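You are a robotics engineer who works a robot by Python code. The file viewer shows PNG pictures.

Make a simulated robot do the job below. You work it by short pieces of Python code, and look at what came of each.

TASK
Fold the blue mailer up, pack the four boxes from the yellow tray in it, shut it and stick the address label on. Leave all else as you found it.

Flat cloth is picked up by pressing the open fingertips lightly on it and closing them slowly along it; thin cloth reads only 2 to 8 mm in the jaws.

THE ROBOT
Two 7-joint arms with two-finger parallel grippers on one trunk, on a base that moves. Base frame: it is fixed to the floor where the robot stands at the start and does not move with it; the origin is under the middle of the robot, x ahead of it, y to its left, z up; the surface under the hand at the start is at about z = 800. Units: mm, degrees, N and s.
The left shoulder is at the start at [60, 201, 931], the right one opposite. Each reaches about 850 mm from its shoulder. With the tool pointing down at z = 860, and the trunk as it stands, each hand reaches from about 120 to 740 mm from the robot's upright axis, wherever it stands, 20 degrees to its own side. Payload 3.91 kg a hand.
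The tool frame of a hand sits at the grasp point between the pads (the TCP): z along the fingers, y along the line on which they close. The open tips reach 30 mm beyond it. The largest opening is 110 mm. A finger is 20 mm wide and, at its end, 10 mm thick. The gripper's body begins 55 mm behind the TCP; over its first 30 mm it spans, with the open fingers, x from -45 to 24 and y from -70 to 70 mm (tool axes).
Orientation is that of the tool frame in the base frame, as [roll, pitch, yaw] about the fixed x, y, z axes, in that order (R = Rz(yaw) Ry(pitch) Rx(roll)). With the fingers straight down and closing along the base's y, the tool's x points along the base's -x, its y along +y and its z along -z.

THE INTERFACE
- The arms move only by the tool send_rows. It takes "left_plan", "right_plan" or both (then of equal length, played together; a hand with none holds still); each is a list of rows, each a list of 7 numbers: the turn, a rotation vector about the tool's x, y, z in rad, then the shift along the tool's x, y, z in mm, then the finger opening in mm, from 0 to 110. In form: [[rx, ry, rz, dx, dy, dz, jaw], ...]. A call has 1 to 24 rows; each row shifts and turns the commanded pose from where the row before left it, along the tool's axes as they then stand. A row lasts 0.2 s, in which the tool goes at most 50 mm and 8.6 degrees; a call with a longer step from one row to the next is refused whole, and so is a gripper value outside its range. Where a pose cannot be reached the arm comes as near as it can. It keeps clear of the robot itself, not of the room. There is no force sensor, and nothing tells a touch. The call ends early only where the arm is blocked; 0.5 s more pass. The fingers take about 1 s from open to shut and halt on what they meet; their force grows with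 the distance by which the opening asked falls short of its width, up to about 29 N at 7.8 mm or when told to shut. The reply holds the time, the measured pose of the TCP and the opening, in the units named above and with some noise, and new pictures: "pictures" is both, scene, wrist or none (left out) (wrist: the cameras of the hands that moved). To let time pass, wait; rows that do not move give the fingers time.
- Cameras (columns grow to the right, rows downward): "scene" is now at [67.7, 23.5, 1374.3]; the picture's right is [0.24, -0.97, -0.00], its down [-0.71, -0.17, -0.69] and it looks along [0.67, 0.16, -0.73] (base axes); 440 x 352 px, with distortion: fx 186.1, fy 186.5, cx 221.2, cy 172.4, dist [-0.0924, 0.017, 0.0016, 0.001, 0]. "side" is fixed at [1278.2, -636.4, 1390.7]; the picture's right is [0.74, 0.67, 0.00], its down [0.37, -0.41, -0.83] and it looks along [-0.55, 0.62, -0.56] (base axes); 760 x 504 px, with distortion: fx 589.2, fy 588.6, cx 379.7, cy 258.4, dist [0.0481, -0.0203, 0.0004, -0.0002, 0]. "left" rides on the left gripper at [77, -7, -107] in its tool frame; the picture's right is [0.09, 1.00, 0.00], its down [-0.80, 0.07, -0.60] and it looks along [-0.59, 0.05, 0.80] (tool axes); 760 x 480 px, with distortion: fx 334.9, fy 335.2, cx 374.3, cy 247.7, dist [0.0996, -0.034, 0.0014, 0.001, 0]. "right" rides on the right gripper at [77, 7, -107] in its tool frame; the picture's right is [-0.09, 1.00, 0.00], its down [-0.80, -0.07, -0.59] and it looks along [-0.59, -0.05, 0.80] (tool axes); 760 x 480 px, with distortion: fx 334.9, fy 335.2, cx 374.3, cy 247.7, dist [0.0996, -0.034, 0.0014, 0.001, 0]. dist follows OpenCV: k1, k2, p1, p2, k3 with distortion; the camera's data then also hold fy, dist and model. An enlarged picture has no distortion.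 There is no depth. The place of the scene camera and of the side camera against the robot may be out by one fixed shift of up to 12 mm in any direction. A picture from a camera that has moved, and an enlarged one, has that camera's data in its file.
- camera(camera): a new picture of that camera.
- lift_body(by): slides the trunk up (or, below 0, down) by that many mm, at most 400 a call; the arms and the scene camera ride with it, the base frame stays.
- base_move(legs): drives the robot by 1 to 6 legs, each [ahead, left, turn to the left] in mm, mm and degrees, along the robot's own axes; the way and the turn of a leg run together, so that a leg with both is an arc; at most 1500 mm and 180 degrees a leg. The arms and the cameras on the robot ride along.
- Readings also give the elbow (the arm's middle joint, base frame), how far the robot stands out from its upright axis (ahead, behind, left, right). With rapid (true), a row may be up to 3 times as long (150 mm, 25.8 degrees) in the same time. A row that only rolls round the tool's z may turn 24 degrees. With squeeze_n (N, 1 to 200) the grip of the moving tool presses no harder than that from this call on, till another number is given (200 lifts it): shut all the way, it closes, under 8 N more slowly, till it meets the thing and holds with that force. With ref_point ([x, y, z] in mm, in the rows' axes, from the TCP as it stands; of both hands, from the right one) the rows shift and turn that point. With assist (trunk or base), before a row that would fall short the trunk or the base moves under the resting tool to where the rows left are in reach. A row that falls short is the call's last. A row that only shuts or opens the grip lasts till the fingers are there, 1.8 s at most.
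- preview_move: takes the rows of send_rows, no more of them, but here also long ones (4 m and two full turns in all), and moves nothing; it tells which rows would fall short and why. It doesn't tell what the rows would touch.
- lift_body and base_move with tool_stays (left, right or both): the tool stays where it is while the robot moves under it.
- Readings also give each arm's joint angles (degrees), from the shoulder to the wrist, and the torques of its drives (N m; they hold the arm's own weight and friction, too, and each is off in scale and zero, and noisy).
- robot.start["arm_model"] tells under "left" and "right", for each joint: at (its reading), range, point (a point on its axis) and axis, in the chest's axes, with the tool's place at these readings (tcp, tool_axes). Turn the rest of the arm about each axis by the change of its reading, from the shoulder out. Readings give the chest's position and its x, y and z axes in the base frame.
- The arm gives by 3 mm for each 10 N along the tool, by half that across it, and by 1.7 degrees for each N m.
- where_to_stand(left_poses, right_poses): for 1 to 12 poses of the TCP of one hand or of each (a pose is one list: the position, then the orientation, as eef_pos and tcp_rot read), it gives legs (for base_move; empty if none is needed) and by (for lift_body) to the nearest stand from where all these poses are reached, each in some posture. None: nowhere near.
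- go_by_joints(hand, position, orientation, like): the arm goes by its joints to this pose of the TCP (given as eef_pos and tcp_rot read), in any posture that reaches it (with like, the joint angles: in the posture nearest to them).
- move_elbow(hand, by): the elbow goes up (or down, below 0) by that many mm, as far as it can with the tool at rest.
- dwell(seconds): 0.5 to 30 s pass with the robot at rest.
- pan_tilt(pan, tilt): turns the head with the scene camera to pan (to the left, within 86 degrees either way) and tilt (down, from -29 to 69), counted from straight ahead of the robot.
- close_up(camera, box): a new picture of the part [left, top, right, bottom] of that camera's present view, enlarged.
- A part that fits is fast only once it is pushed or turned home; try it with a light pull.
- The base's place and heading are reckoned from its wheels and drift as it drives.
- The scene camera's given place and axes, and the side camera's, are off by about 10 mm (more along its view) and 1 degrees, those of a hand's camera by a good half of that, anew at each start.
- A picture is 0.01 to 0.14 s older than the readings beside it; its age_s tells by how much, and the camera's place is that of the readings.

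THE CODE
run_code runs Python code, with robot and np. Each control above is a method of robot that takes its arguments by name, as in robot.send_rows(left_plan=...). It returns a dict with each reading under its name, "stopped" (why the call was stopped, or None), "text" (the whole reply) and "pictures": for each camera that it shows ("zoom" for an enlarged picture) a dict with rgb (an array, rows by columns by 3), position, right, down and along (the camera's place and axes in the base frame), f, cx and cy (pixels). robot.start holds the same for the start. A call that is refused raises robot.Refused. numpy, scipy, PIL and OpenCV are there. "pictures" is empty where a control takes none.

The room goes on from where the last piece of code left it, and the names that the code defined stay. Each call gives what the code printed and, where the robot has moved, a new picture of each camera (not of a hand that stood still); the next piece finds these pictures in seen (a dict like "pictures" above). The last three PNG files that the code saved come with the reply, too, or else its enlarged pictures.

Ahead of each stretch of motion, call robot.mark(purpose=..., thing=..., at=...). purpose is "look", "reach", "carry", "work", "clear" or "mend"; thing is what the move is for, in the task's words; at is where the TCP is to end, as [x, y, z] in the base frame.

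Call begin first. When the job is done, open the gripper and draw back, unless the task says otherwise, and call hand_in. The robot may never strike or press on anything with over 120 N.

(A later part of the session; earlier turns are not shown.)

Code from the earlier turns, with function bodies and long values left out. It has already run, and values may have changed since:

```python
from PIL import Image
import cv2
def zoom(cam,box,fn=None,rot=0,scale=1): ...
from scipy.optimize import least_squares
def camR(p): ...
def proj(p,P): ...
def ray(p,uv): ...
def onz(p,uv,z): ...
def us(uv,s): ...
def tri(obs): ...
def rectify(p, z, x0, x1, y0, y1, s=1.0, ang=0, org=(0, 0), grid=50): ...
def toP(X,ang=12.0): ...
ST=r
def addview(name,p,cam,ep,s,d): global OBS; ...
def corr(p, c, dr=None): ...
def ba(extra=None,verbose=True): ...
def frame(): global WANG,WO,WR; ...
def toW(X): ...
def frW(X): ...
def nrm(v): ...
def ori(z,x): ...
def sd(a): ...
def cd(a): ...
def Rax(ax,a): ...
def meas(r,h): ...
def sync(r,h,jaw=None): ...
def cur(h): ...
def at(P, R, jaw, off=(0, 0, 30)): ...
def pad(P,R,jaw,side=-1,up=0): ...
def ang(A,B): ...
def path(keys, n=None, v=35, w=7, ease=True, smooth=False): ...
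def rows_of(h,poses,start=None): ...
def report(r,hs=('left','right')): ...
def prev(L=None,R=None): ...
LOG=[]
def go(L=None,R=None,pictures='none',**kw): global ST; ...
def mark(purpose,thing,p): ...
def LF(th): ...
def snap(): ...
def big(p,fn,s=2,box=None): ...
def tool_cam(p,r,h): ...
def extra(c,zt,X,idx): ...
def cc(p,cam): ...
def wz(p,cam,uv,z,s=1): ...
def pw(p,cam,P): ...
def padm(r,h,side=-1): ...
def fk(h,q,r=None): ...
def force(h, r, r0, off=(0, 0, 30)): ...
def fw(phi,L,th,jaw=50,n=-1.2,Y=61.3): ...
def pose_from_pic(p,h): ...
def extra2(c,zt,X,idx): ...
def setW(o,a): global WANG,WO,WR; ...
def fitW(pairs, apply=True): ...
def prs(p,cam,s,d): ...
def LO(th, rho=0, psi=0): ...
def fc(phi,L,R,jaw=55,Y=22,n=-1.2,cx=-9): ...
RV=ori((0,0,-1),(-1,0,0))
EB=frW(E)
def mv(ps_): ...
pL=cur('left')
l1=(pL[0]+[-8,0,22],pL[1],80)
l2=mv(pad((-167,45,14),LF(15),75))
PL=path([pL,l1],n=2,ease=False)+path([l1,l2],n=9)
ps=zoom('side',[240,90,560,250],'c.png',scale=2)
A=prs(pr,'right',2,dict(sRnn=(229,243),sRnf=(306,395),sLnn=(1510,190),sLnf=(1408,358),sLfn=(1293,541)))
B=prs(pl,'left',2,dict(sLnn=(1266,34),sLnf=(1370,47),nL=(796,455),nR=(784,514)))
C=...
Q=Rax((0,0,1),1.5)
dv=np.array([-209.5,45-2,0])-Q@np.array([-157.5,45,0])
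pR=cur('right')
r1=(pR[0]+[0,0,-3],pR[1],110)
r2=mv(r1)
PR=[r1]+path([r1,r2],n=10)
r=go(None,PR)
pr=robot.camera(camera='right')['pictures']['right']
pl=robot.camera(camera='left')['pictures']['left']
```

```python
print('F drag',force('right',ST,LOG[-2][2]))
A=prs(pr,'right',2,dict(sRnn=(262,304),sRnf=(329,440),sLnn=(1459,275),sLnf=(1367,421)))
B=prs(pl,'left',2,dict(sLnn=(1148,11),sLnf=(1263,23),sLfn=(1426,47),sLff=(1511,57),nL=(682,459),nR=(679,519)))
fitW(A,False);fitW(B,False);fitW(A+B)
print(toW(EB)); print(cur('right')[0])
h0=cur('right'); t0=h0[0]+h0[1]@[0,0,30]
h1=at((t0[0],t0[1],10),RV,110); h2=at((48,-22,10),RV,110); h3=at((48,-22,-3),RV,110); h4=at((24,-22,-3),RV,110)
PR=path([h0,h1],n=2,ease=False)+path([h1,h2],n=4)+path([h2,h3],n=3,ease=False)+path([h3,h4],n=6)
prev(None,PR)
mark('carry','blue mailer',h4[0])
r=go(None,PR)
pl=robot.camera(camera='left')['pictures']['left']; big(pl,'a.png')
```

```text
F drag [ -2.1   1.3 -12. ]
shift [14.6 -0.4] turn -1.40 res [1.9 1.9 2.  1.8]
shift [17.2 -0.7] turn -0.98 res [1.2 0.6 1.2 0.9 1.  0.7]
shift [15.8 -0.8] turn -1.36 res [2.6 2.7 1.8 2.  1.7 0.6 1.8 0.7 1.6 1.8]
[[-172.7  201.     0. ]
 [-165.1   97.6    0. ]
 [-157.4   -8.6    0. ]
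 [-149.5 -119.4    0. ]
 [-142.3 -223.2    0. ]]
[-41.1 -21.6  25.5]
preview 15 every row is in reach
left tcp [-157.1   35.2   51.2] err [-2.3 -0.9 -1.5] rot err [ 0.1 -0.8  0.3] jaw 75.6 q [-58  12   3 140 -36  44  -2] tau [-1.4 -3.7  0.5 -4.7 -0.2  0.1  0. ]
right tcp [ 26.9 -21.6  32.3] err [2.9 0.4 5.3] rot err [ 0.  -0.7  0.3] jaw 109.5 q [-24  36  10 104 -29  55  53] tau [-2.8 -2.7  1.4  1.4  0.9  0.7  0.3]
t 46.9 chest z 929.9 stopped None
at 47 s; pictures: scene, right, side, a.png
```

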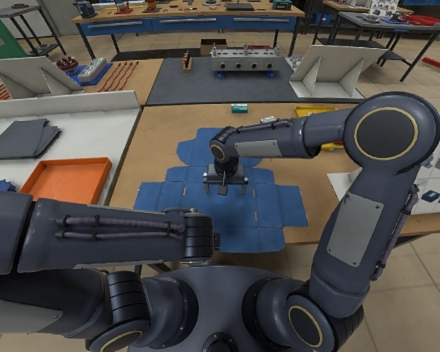

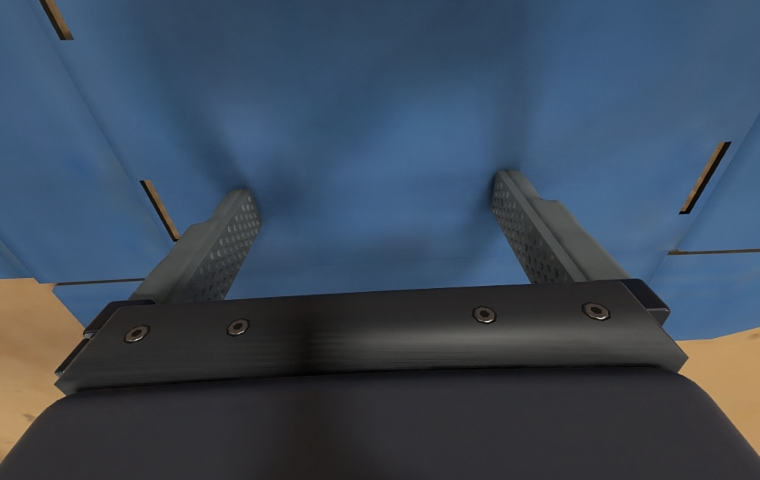

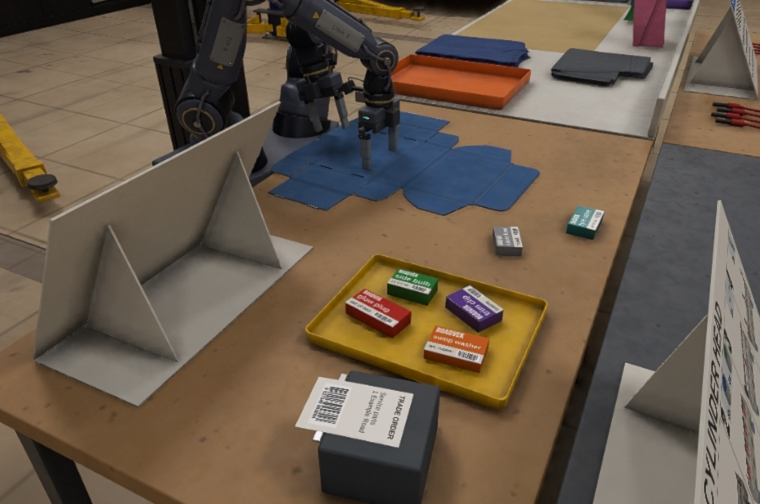

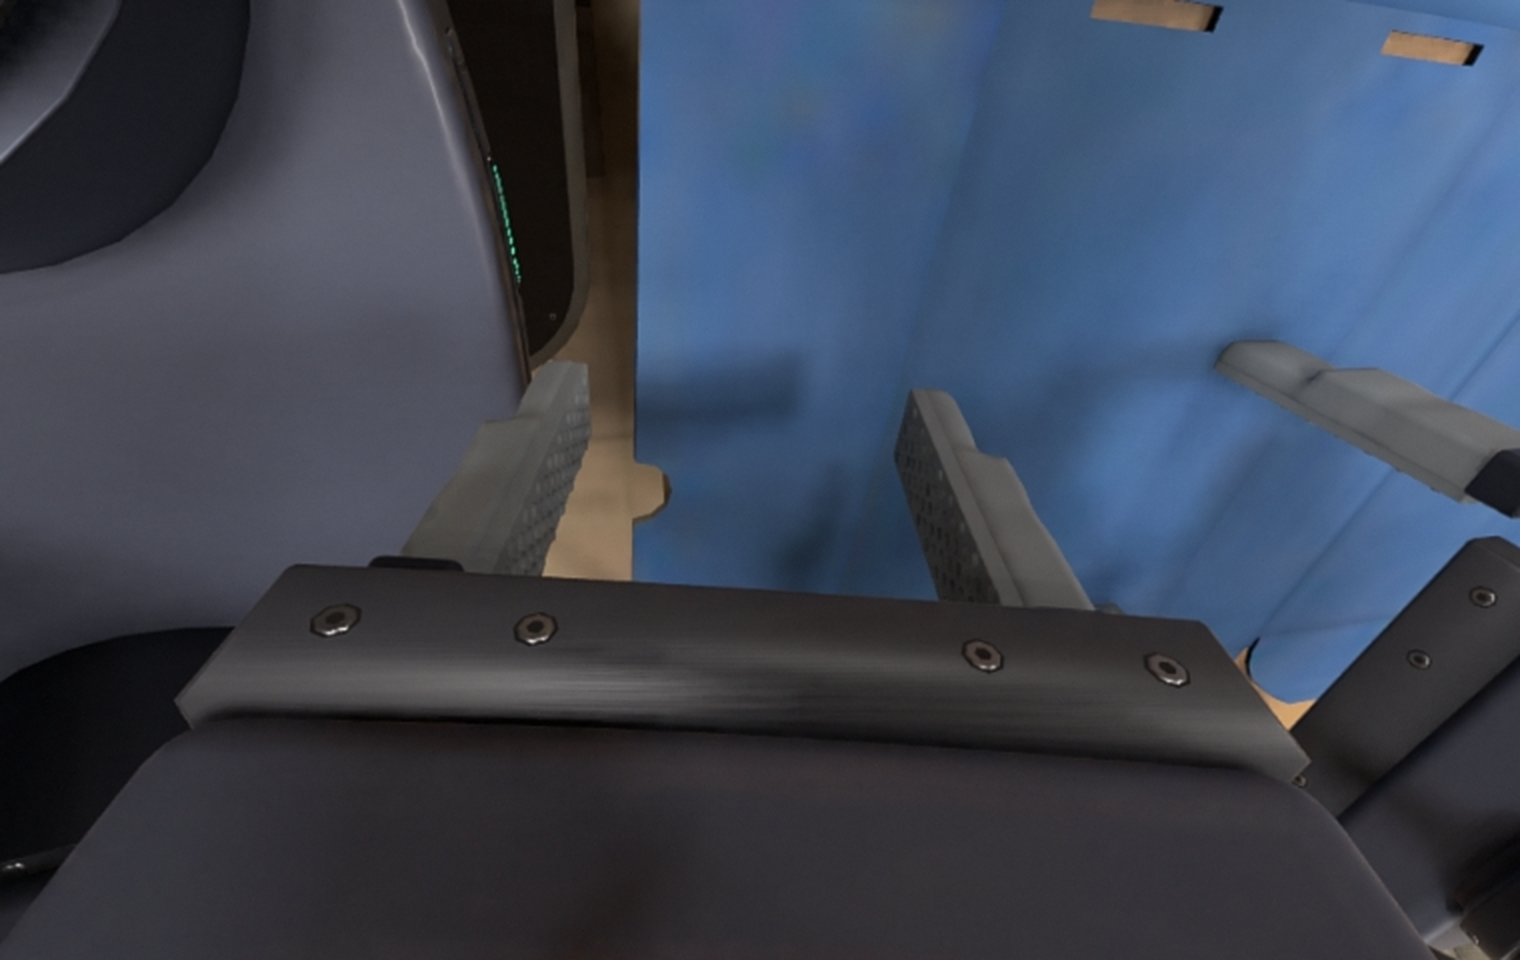

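```python
B=prs(pl,'left',2,dict(sLnn=(1096,6),sLnf=(1217,19),sLfn=(1387,42),sLff=(1478,55),nL=(635,461),nR=(634,520)))
A=prs(seen['right'],'right',1,dict(sRnf=(67,40),sRfn=(144,181),sLfn=(725,142),sLff=(684,214)))
fitW(A,False); fitW(B,False); fitW(B+B+A)
print(wz(pl,'left',[(641,5),(635,455),(633,575)],3,2))
print(toW(EB)); sync(ST,'left',75); report(ST); print(padm(ST,'left'))
```

```text
shift [-14.1   0.6] turn -0.07 res [0.8 0.3 0.4 0.6]
shift [-12.6  -0.1] turn 0.13 res [0.6 0.5 0.8 0.  1.1 0.5]
shift [-13.1   0. ] turn 0.02 res [0.9 0.3 1.1 0.2 1.3 0.4 0.9 0.3 1.1 0.2 1.3 0.4 1.7 1.3 1.  0.9]
[[-157.7  112.     3. ]
 [-158.1   12.3    3. ]
 [-157.9  -33.3    3. ]]
[[-159.6  201.     0. ]
 [-152.    97.7    0. ]
 [-144.3   -8.6    0. ]
 [-136.4 -119.4    0. ]
 [-129.3 -223.2    0. ]]
left tcp [-144.    35.3   51.2] err [0. 0. 0.] rot err [0. 0. 0.] jaw 75.6 q [-58  12   3 140 -36  44  -2] tau [-1.4 -3.7  0.5 -4.7 -0.2  0.1  0. ]
right tcp [ 40.  -21.6  32.3] err [2.9 0.4 5.3] rot err [ 0.  -0.7  0.3] jaw 109.5 q [-24  36  10 104 -29  55  53] tau [-2.8 -2.7  1.4  1.4  0.9  0.7  0.3]
t 46.9 chest z 929.9 stopped None
[-172.2   34.5   12. ]
at 47 s; pictures: none, as the robot has not moved
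```

```python
def wallpt(phi,L,n,Y): return np.array([-82.5-L*cd(phi)+n*sd(phi),Y,1.5+L*sd(phi)+n*cd(phi)])
def fu(phi,L,th,jaw,s,Y=50): return pad(wallpt(phi,L,-1.5,Y),LF(th),jaw,up=s)
a0=fu(0,80.5,17,70,9); a1=fu(0,72,17,70,9)
PL=path([cur('left'),a0],n=4)+path([a0,a1],n=2,ease=False)
PL+=[fu(f,L,17,j,s) for f,L,j,s in ((3,71.5,70,9),(7,71,70,9),(12,71,70,9),(18,71,68,9),(25,71,62,9),(32,71,56,10),(39,71.5,50,11),(46,72,44,13),(53,73,40,15),(60,74,38,17))]
pR=cur('right'); PR=path([pR,(pR[0]+[1.5,0,-3.5],pR[1],110)],n=3,ease=False)
prev(PL,PR)
mark('work','blue mailer front wall',PL[-1][0])
ST6=ST
r=go(PL,PR,squeeze_n=200); print(padm(r,'left'),force('left',r,ST6,(0,-20,15)))
pl=robot.camera(camera='left')['pictures']['left']
pb=zoom('side',[255,90,395,215],'b.png',scale=1.5)
```

```text
preview 16 every row is in reach
left tcp [-107.2   51.6   83.2] err [-0.8  1.6  0.4] rot err [-0.3  0.6 -0.3] jaw 38.7 q [-51   6   1 135 -34  49 -18] tau [-0.7 -2.6  0.  -6.4 -1.1 -0.5  0.1]
right tcp [ 40.7 -21.2  32.5] err [2.1 0.8 9. ] rot err [-0.1 -0.7  0.1] jaw 109.4 q [-24  36  10 103 -29  55  53] tau [-1.5 -0.7  0.7  2.5  0.9  0.4  0.1]
t 50.3 chest z 931.5 stopped None
[-117.3   51.5   49. ] [ 7.3 -1.6 -4.4]
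at 50 s; pictures: scene, left, side, b.png
```

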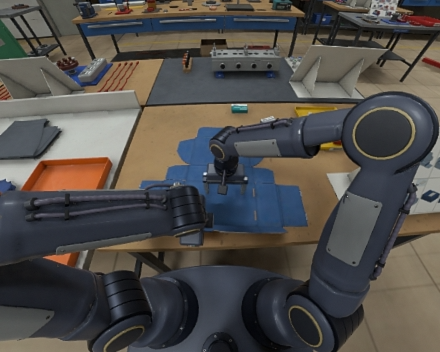

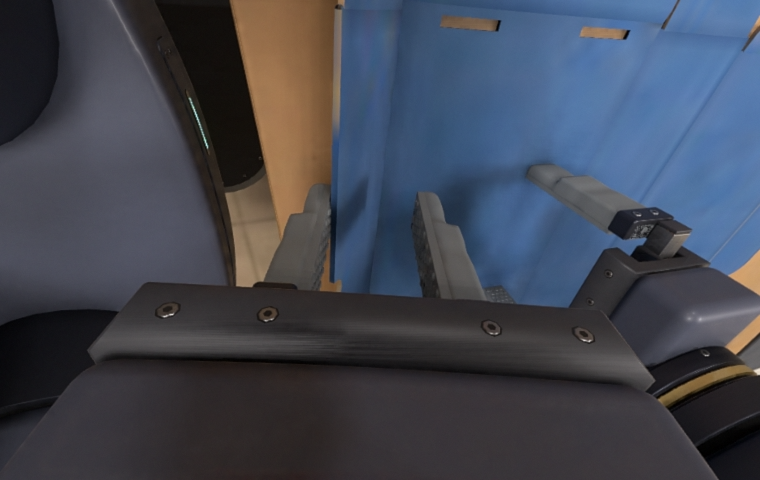

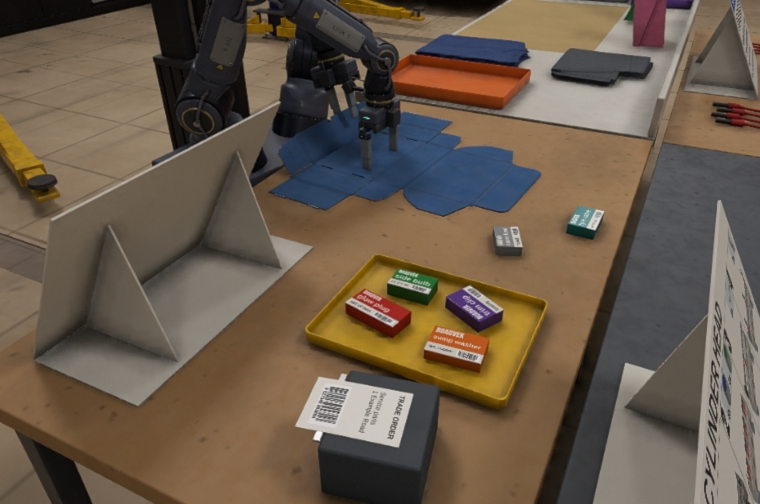

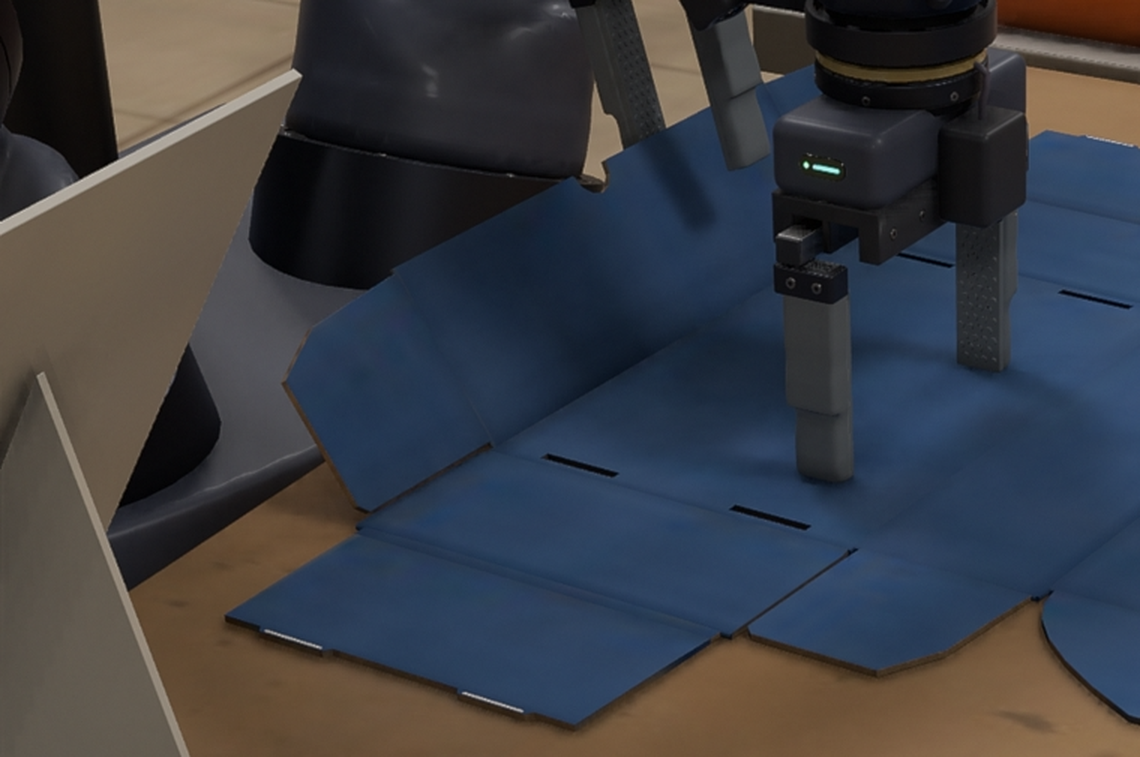

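```python
PL=[fu(f,L,th,j,0) for f,L,th,j in ((66,58.5,17,38),(74,58,17,38),(83,58,18,38),(92,58,20,38),(101,58,23,38),(109,58,26,38),(115,58,28,38),(119,58,29,38))]
prev(PL)
mark('work','blue mailer front wall',PL[-1][0])
r=go(PL); print(padm(r,'left'),force('left',r,ST6,(0,-20,30)))
pl1=robot.camera(camera='left')['pictures']['left']; big(pl1,'a.png',1.5)
pb1=zoom('side',[255,90,395,215],'b.png',scale=1.5)
PL=[fu(f,58,th,38,0) for f,th in ((113,28),(103,25),(93,22),(86,20),(82,20))]
r=go(PL); print(padm(r,'left'),force('left',r,ST6,(0,-20,30)))
pb=zoom('side',[255,90,395,215],'c.png',scale=1.5)
```

```text
preview 8 every row is in reach
left tcp [-54.6  50.6  89.2] err [-1.   0.6  0.8] rot err [-0.1  0.2 -0.3] jaw 38.1 q [-51   9  -2 135 -53  43  -6] tau [-1.5 -3.1  0.2 -4.7 -0.8  0.1  0.1]
right tcp [ 40.7 -21.2  32.5] err [2.1 0.8 9. ] rot err [-0.1 -0.7  0.1] jaw 109.4 q [-24  36  10 103 -29  55  53] tau [-1.6 -0.3  0.4  2.2  0.8  0.3  0.1]
t 52.2 chest z 931.5 stopped None
[-56.8  50.5  53.7] [ 3.7 -0.1 -2.4]
left tcp [-84.1  50.   92.8] err [ 0.4  0.  -0.6] rot err [-0.1  0.3 -0.4] jaw 38.1 q [-50   7   0 133 -38  48 -17] tau [-1.2 -4.4  1.  -6.  -0.4 -0.1  0. ]
right tcp [ 40.7 -21.2  32.5] err [2.1 0.8 9. ] rot err [-0.1 -0.6  0.1] jaw 109.4 q [-24  36  10 103 -29  55  53] tau [-1.4 -0.5  0.4  2.2  0.7  0.2  0.1]
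t 53.7 chest z 931.5 stopped None
[-91.9  50.   58.1] [ 0.8 -0.4  3.1]
at 54 s; pictures: scene, left, side, a.png, b.png, c.png
```

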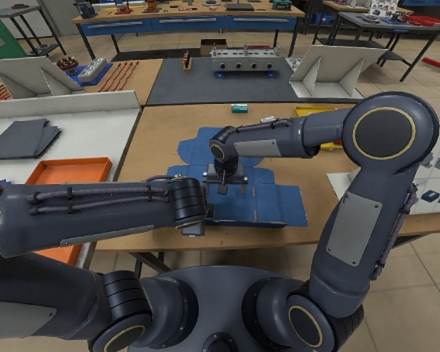

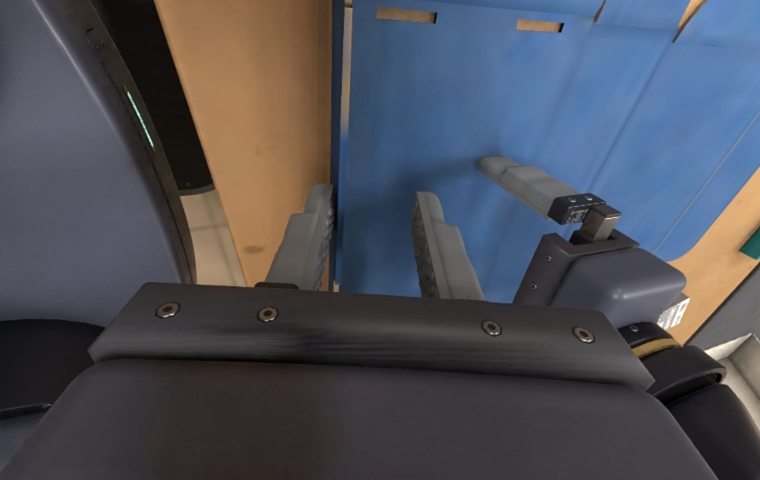

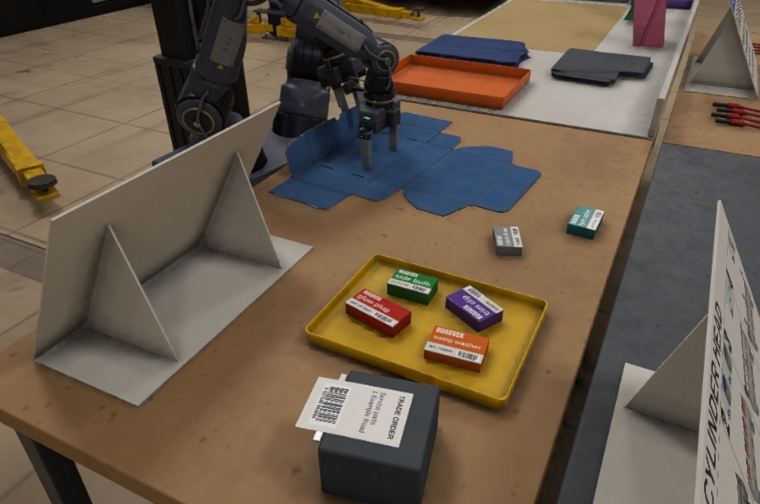

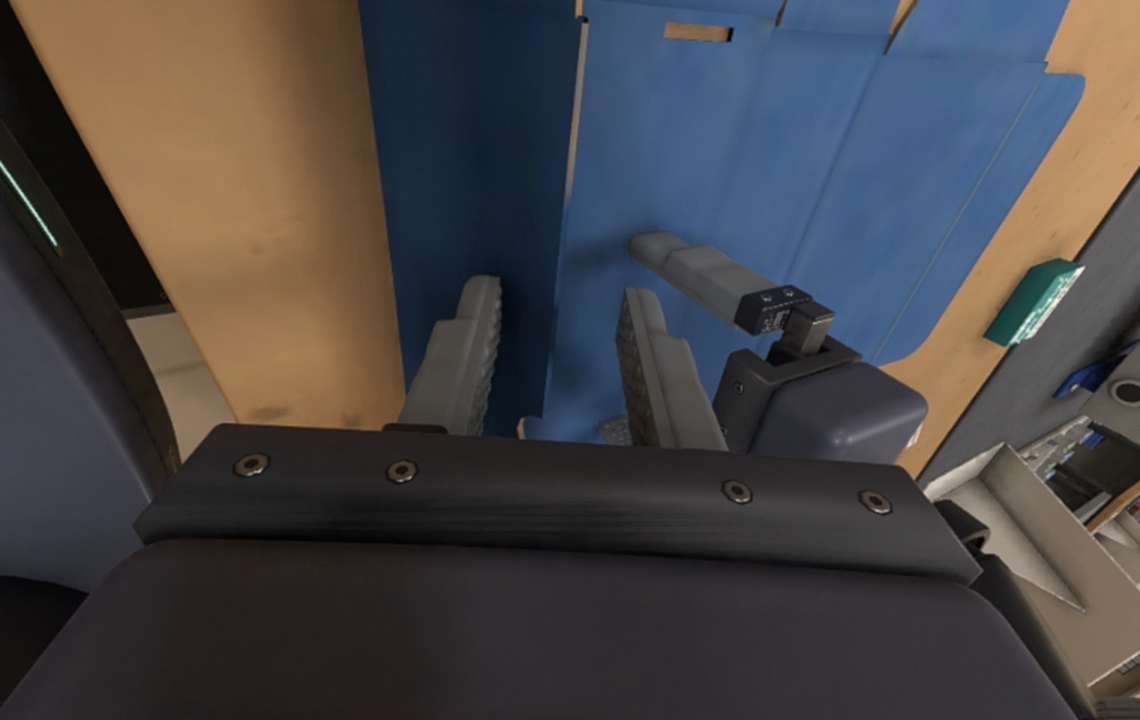

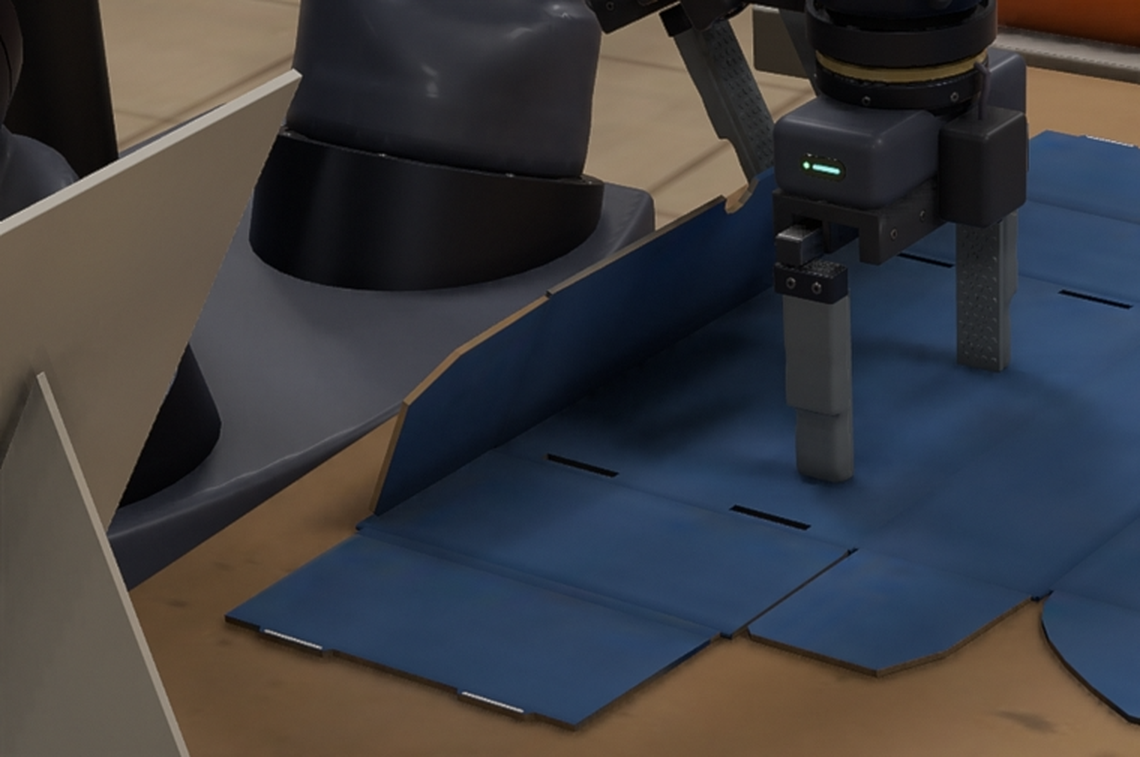

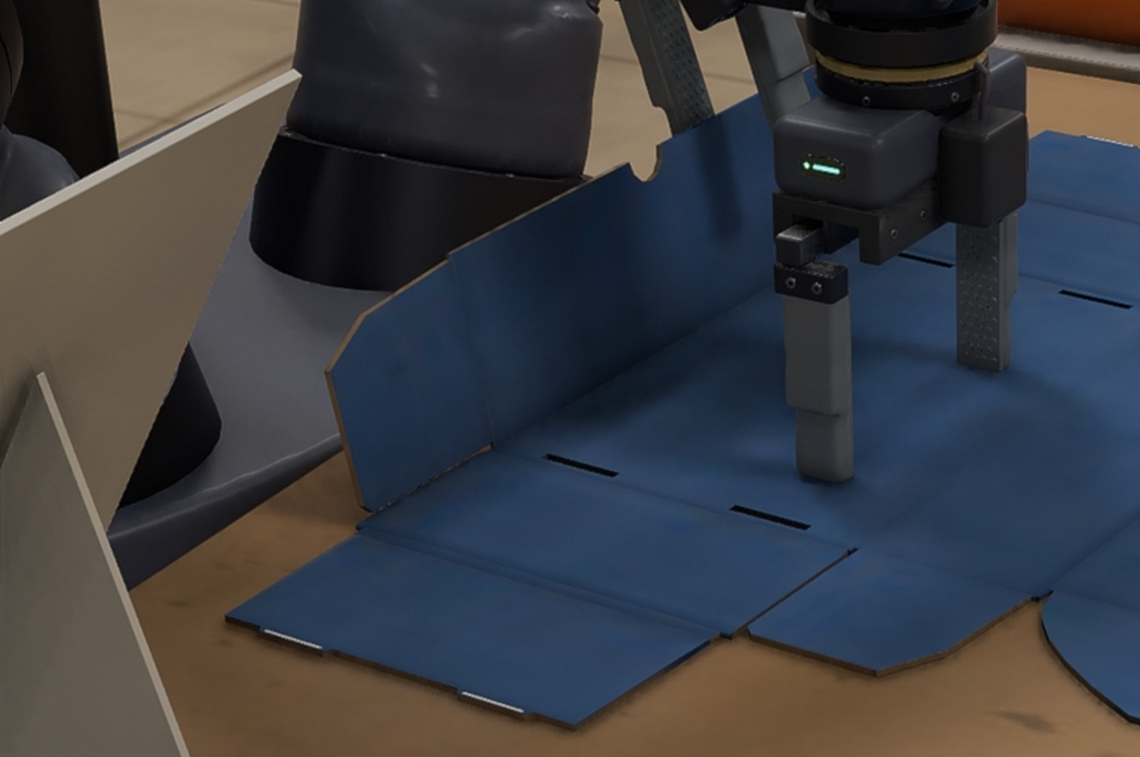

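```python
# panel: (parent, hinge point (flat), axis so that + folds up, outline (flat))
def mir(o,s): return [(x,s*y) for x,y in o]
PAN={'base':(None,None,None,[(-82.5,-128),(82.5,-128),(82.5,128),(-82.5,128)]),
 'F':('base',(-82.5,0),(0,1,0),[(-82.5,-125.5),(-157.7,-125.5),(-157.7,-11),(-147,0),(-157.7,11),(-157.7,125.5),(-82.5,125.5)]),
 'B':('base',(82.5,0),(0,-1,0),[(82.5,-125.5),(158,-125.5),(158,125.5),(82.5,125.5)]),
 'lid':('B',(158,0),(0,-1,0),[(158,-117.6),(317.5,-117.6),(317.5,117.6),(158,117.6)]),
 'tuck':('lid',(317.5,0),(0,-1,0),[(317.5,-113),(376,-113),(386,-109),(391,-98),(391,98),(386,109),(376,113),(317.5,113)])}
for s,n in((1,'L'),(-1,'R')):
    PAN['eF'+n]=('F',(0,s*125),(s,0,0),mir([(-85,125),(-155.5,125),(-152.2,177.3),(-140,202),(-87,202),(-85,199)],s))
    PAN['eB'+n]=('B',(0,s*125),(s,0,0),mir([(85,125),(155.5,125),(152.2,177.3),(140,202),(87,202),(85,199)],s))
    PAN['o'+n]=('base',(0,s*128),(s,0,0),mir([(-82.6,128),(-82.6,205.5),(82.6,205.5),(82.6,128)],s))
    PAN['s'+n]=('o'+n,(0,s*205.5),(s,0,0),mir([(-78.5,205.5),(-78.5,212),(78.5,212),(78.5,205.5)],s))
    PAN['i'+n]=('s'+n,(0,s*212),(s,0,0),mir([(-78.5,212),(-75.4,286.2),(-58,286.2),(-57,289),(-29,289),(-28,286.2),(28,286.2),(29,289),(57,289),(58,286.2),(75.4,286.2),(78.5,212)],s))
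    PAN['w'+n]=('lid',(0,s*117.6),(s,0,0),mir([(160,117.6),(166,136),(178,153),(200,171),(228,184.2),(286.4,184.2),(311,117.6)],s))
ANG={k:0.0 for k in PAN}
def ptf(k,A):
    par,h,ax,o=PAN[k]
    if par is None: return np.eye(3),np.zeros(3)
    R,t=ptf(par,A); Q=Rax(ax,A[k]); h=np.array([h[0],h[1],1.5])
    return R@Q,R@(h-Q@h)+t
def ppt(k,xy,A=None,z=3.0):
    R,t=ptf(k,A or ANG); xy=np.atleast_2d(xy); return np.c_[xy,np.full(len(xy),z)]@R.T+t
def overlay(p,cam,fn,s=1.5,A=None,only=None):
    im=np.array(Image.fromarray(p['rgb']).resize((int(p['rgb'].shape[1]*s),int(p['rgb'].shape[0]*s)),Image.LANCZOS))
    q=cc(p,cam)
    for k in (only or PAN):
        o=ppt(k,PAN[k][3],A)
        for a,b in zip(o,np.roll(o,-1,0)):
            P=frW(np.linspace(a,b,8)); Qc=(P-q['position'])@camR(q).T
            ok=(Qc[:,2]>10)&(np.hypot(Qc[:,0],Qc[:,1])<1.5*Qc[:,2])
            if ok.sum()<2: continue
            uv=(proj(q,P[ok])+0.5)*s-0.5
            cv2.polylines(im,[np.round(uv*8).astype(np.int32)],False,(255,255,0),1,cv2.LINE_AA,3)
    Image.fromarray(im).save(fn)
def fitang(keys,obs,A=None,upd=True,pose=False):
    # obs: (pic,cam,scale,panel,flat xy,z,uv)
    A=dict(A or ANG); n=len(keys)
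    def f(x):
        B=dict(A); B.update(zip(keys,x[:n])); out=[]
        for p,cam,s,k,xy,z,uv in obs:
            P=ppt(k,xy,B,z)
            if pose: P=P@Rax((0,0,1),x[n+2]).T+[x[n],x[n+1],0]
            out.append(pw(p,cam,P)[0]-us(uv,s))
        return np.concatenate(out)
    s=least_squares(f,[A[k] for k in keys]+([0,0,0] if pose else []))
    print(dict(zip(keys,np.round(s.x[:n],1).tolist())),s.x[n:],'res',np.linalg.norm(s.fun.reshape(-1,2),axis=1))
    if upd:
        ANG.update(zip(keys,s.x[:n]))
        if pose: setW(frW([s.x[n],s.x[n+1],0]),WANG+s.x[n+2])
    return s.x
ANG['F']=100
fitang(['F'],[(pb1,'side',1.5,'F',(-157.7,-125.5),3,(552,293)),(pb1,'side',1.5,'F',(-157.7,-11),3,(726,197))])
fitang(['F'],[(pb,'side',1.5,'F',(-157.7,-125.5),3,(453,255)),(pb,'side',1.5,'F',(-157.7,-11),3,(629,164))])
overlay(zoom('side',[255,90,555,230]),'side','a.png',2)
overlay(robot.camera(camera='left')['pictures']['left'],'left','b.png',2)
```

```text
{'F': 115.1} [] res [6.1 5.9]
{'F': 81.8} [] res [3.4 1.1]
at 54 s; pictures: a.png, b.png
```

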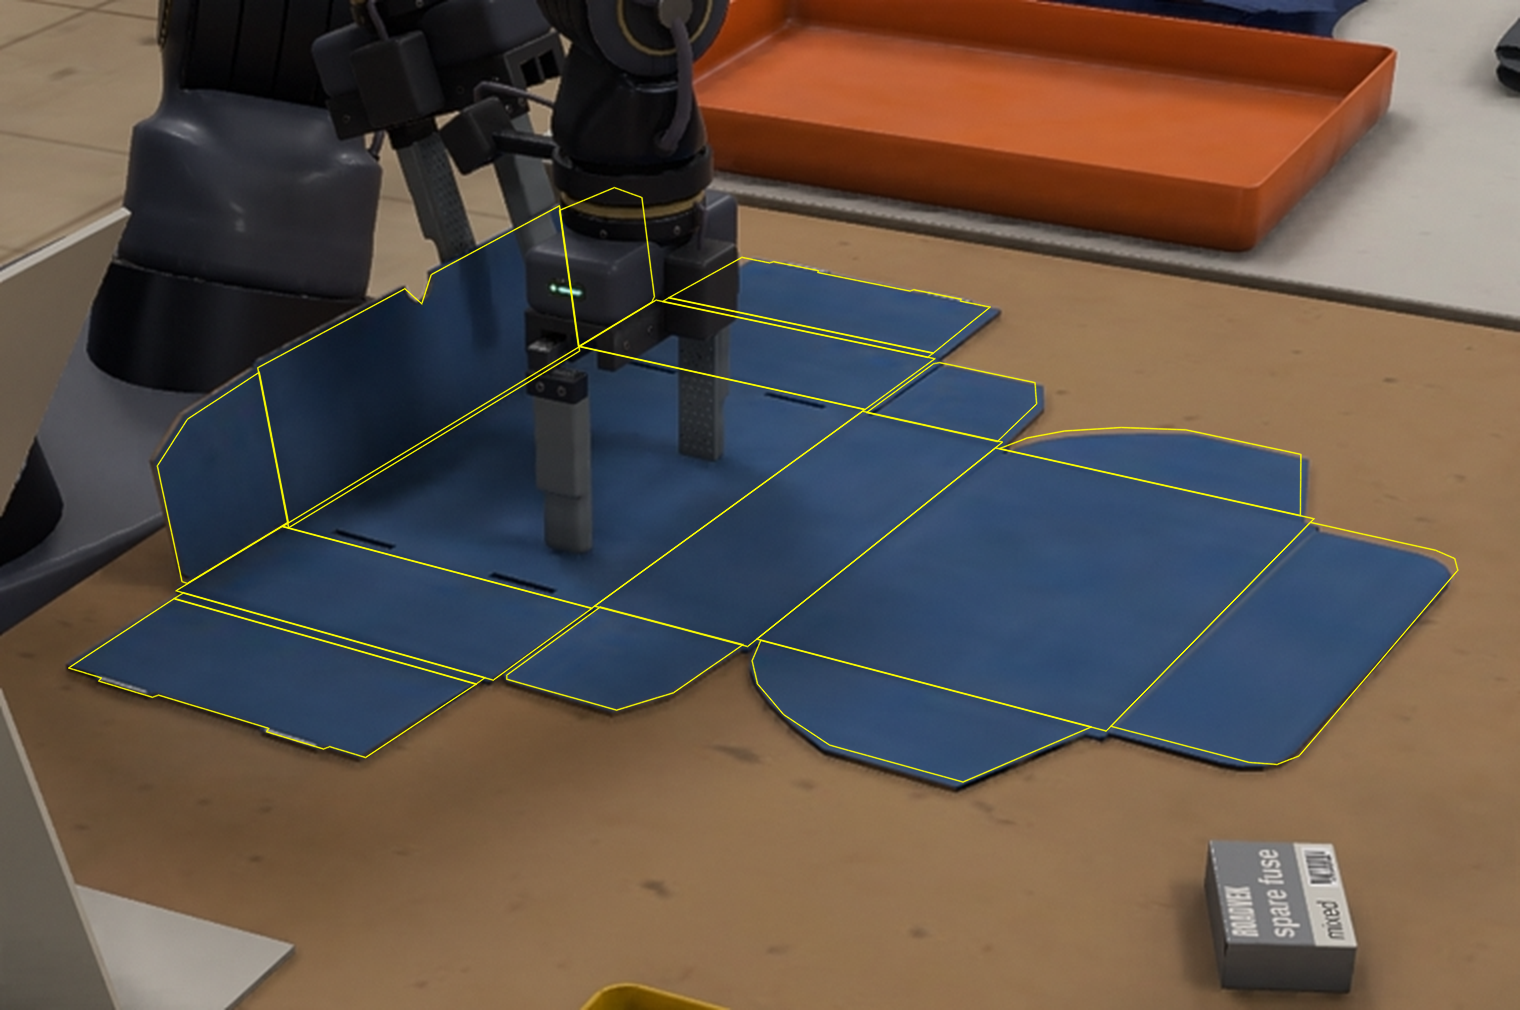

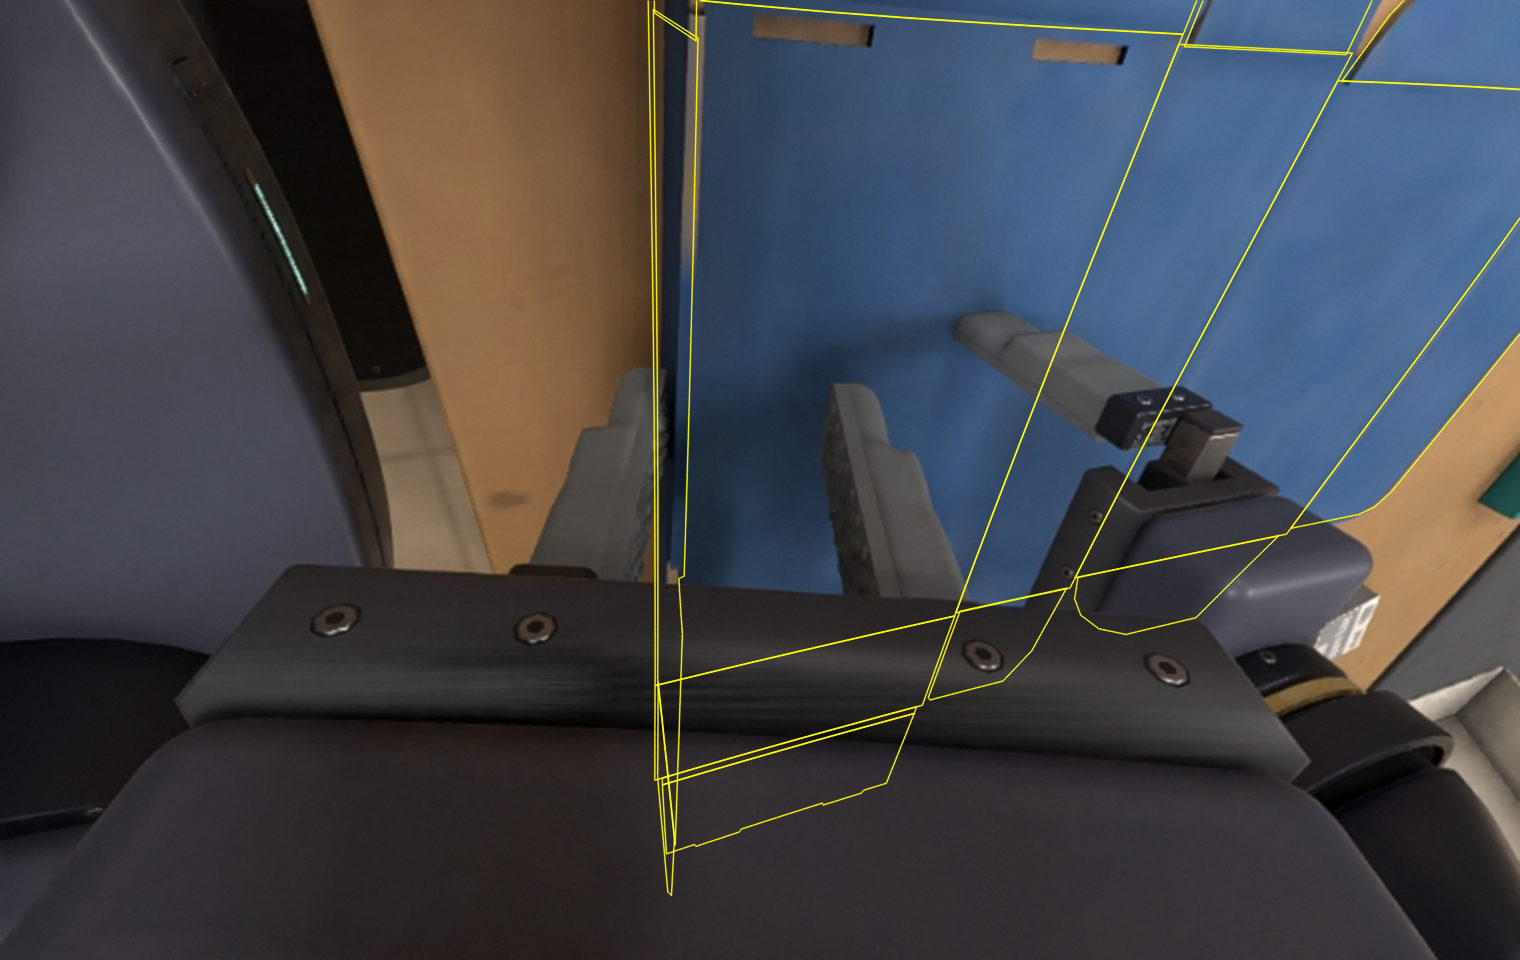

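```python
def ptf(k,A):
    par,h,ax,o=PAN[k]
    if par is None: return np.eye(3),np.zeros(3)
    R,t=ptf(par,A); Q=Rax(ax,A[k]); h=np.array([h[0],h[1],3.0])
    return R@Q,R@(h-Q@h)+t
def wallpt(phi,L,n,Y): return np.array([-82.5-L*cd(phi)+n*sd(phi),Y,3+L*sd(phi)+n*cd(phi)])
def fu(phi,L,th,jaw,s,Y=51): return pad(wallpt(phi,L,-3,Y),LF(th),jaw,up=s)
PL=[fu(f,57,th,38,0) for f,th in ((90,21),(101,24),(112,27),(121,30),(128,32),(132,33))]
prev(PL)
mark('work','blue mailer front wall',PL[-1][0])
r=go(PL); print(padm(r,'left'),force('left',r,ST6,(0,-20,30)))
pb1=zoom('side',[255,90,395,215],'b.png',scale=1.5)
PL=[fu(f,58,th,38,0) for f,th in ((125,31),(113,27),(100,23),(88,19),(80,16),(76,14))]
r=go(PL); print(padm(r,'left'),force('left',r,ST6,(0,-20,30)))
pb=zoom('side',[255,90,395,215],'c.png',scale=1.5)
pl=zoom('left',[250,0,600,300],'a.png',scale=1.5)
```

```text
preview 6 every row is in reach
left tcp [-47.   49.5  85.2] err [-0.1 -1.5  2.3] rot err [-0.2  0.3 -0.1] jaw 37.7 q [-52  10  -3 137 -62  41   3] tau [-1.1 -2.7  0.2 -4.6 -0.5  0.   0.1]
right tcp [ 40.7 -21.2  32.5] err [2.1 0.8 9. ] rot err [-0.1 -0.7  0.1] jaw 109.4 q [-24  36  10 103 -29  55  53] tau [-1.4 -0.6  0.7  2.4  0.8  0.2  0.1]
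t 55.3 chest z 931.5 stopped None
[-46.7  49.4  49.8] [ 3.9 -0.8 -4.2]
left tcp [-86.6  51.6  91.4] err [ 1.6  0.6 -0.9] rot err [-0.1  0.  -0.2] jaw 37.9 q [-47   8   0 131 -31  51 -25] tau [-1.1 -3.4  0.6 -5.2 -0.4 -0.2 -0. ]
right tcp [ 40.7 -21.2  32.5] err [2.1 0.8 9. ] rot err [-0.1 -0.6  0.1] jaw 109.4 q [-24  36  10 103 -29  55  53] tau [-1.3 -0.3  0.4  2.4  0.7  0.2  0.2]
t 57.2 chest z 931.5 stopped None
[-97.8  51.6  57.7] [ 1.9 -0.8 -1.2]
at 57 s; pictures: scene, left, side, b.png, c.png, a.png
```

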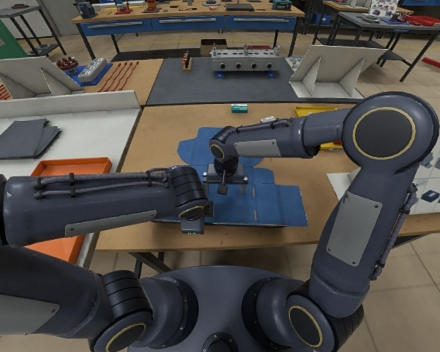

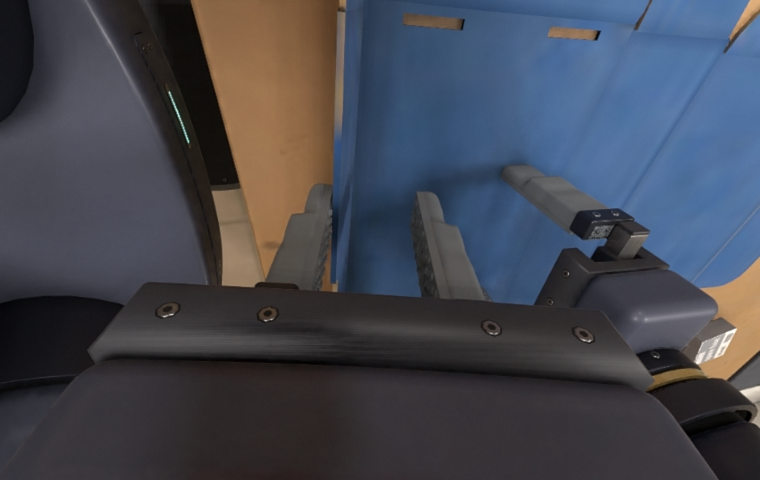

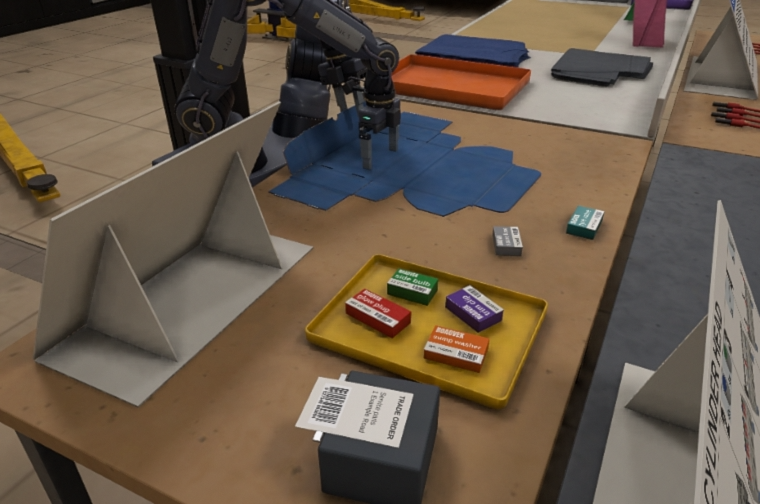

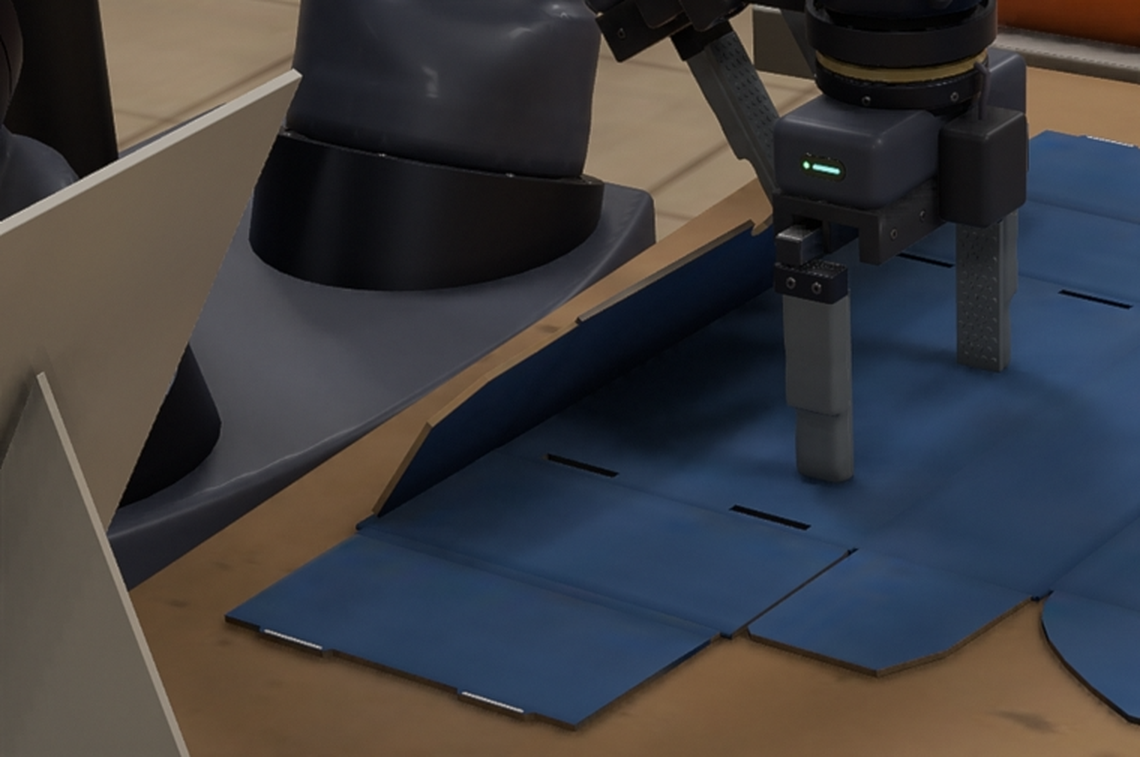

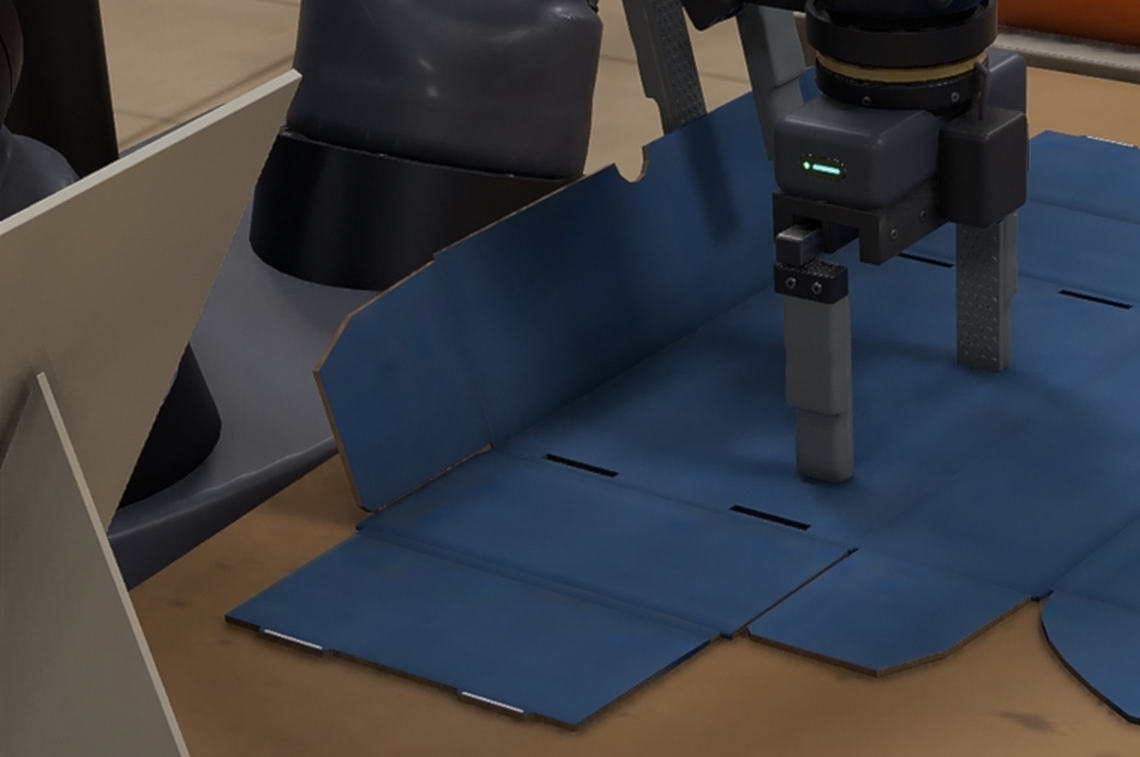

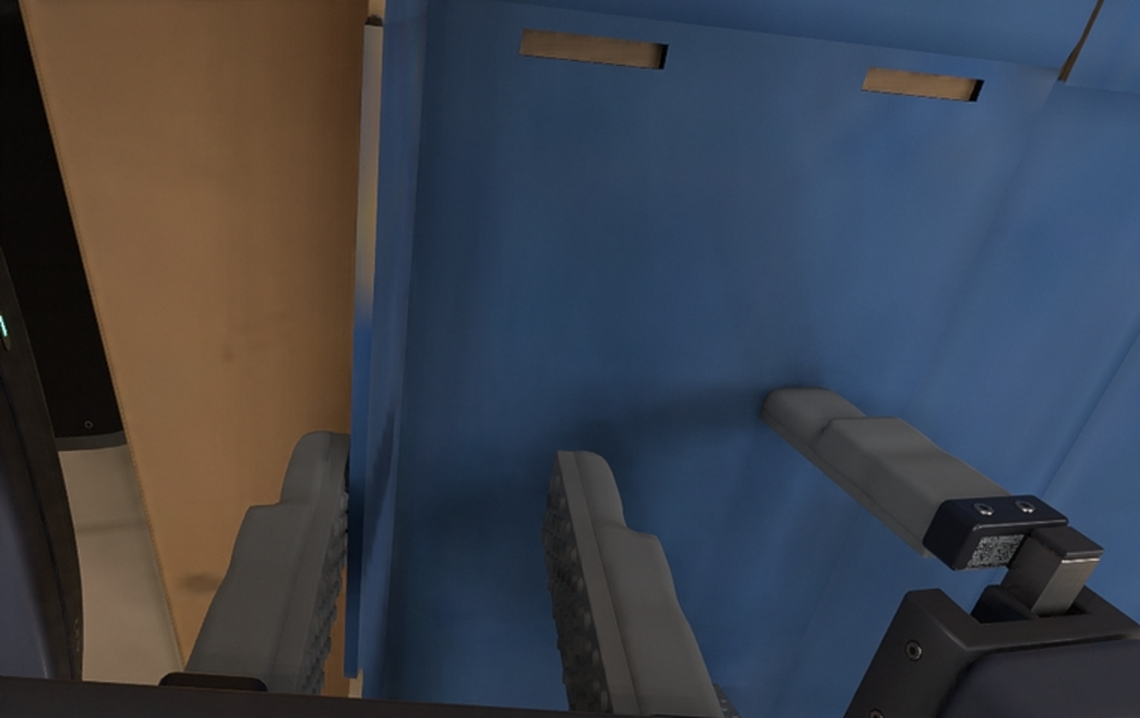

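```python
fitang(['F'],[(pb1,'side',1.5,'F',(-157.7,-125.5),3,(582,320)),(pb1,'side',1.5,'F',(-157.7,-11),3,(753,221))])
fitang(['F'],[(pb,'side',1.5,'F',(-157.7,-125.5),3,(438,254)),(pb,'side',1.5,'F',(-157.7,-11),3,(615,164))])
PL=[fu(f,74,14,40,16) for f in (70,62,55)]
mark('clear','blue mailer front wall',PL[-1][0])
r=go(PL); print(padm(r,'left'),force('left',r,ST6,(0,-20,30)))
pb=zoom('side',[255,90,395,215],'c.png',scale=1.5)
pl=zoom('left',[250,0,600,300],'a.png',scale=1.5)
```

```text
{'F': 127.9} [] res [4.5 4.6]
{'F': 77.8} [] res [1.2 1.5]
left tcp [-110.5   50.9   79.5] err [ 0.9 -0.1 -0.8] rot err [-0.1  0.  -0.2] jaw 40.1 q [-49   7   2 135 -32  49 -20] tau [-1.5 -3.   0.8 -5.2 -0.1  0.   0. ]
right tcp [ 40.7 -21.2  32.5] err [2.1 0.8 9. ] rot err [-0.1 -0.6  0.1] jaw 109.4 q [-24  36  10 103 -29  55  53] tau [-1.2 -0.6  0.5  2.2  0.7  0.2  0.1]
t 58.6 chest z 931.5 stopped None
[-122.7   50.9   45.5] [ 0.3 -0.9 -0.9]
at 59 s; pictures: scene, left, side, c.png, a.png
```

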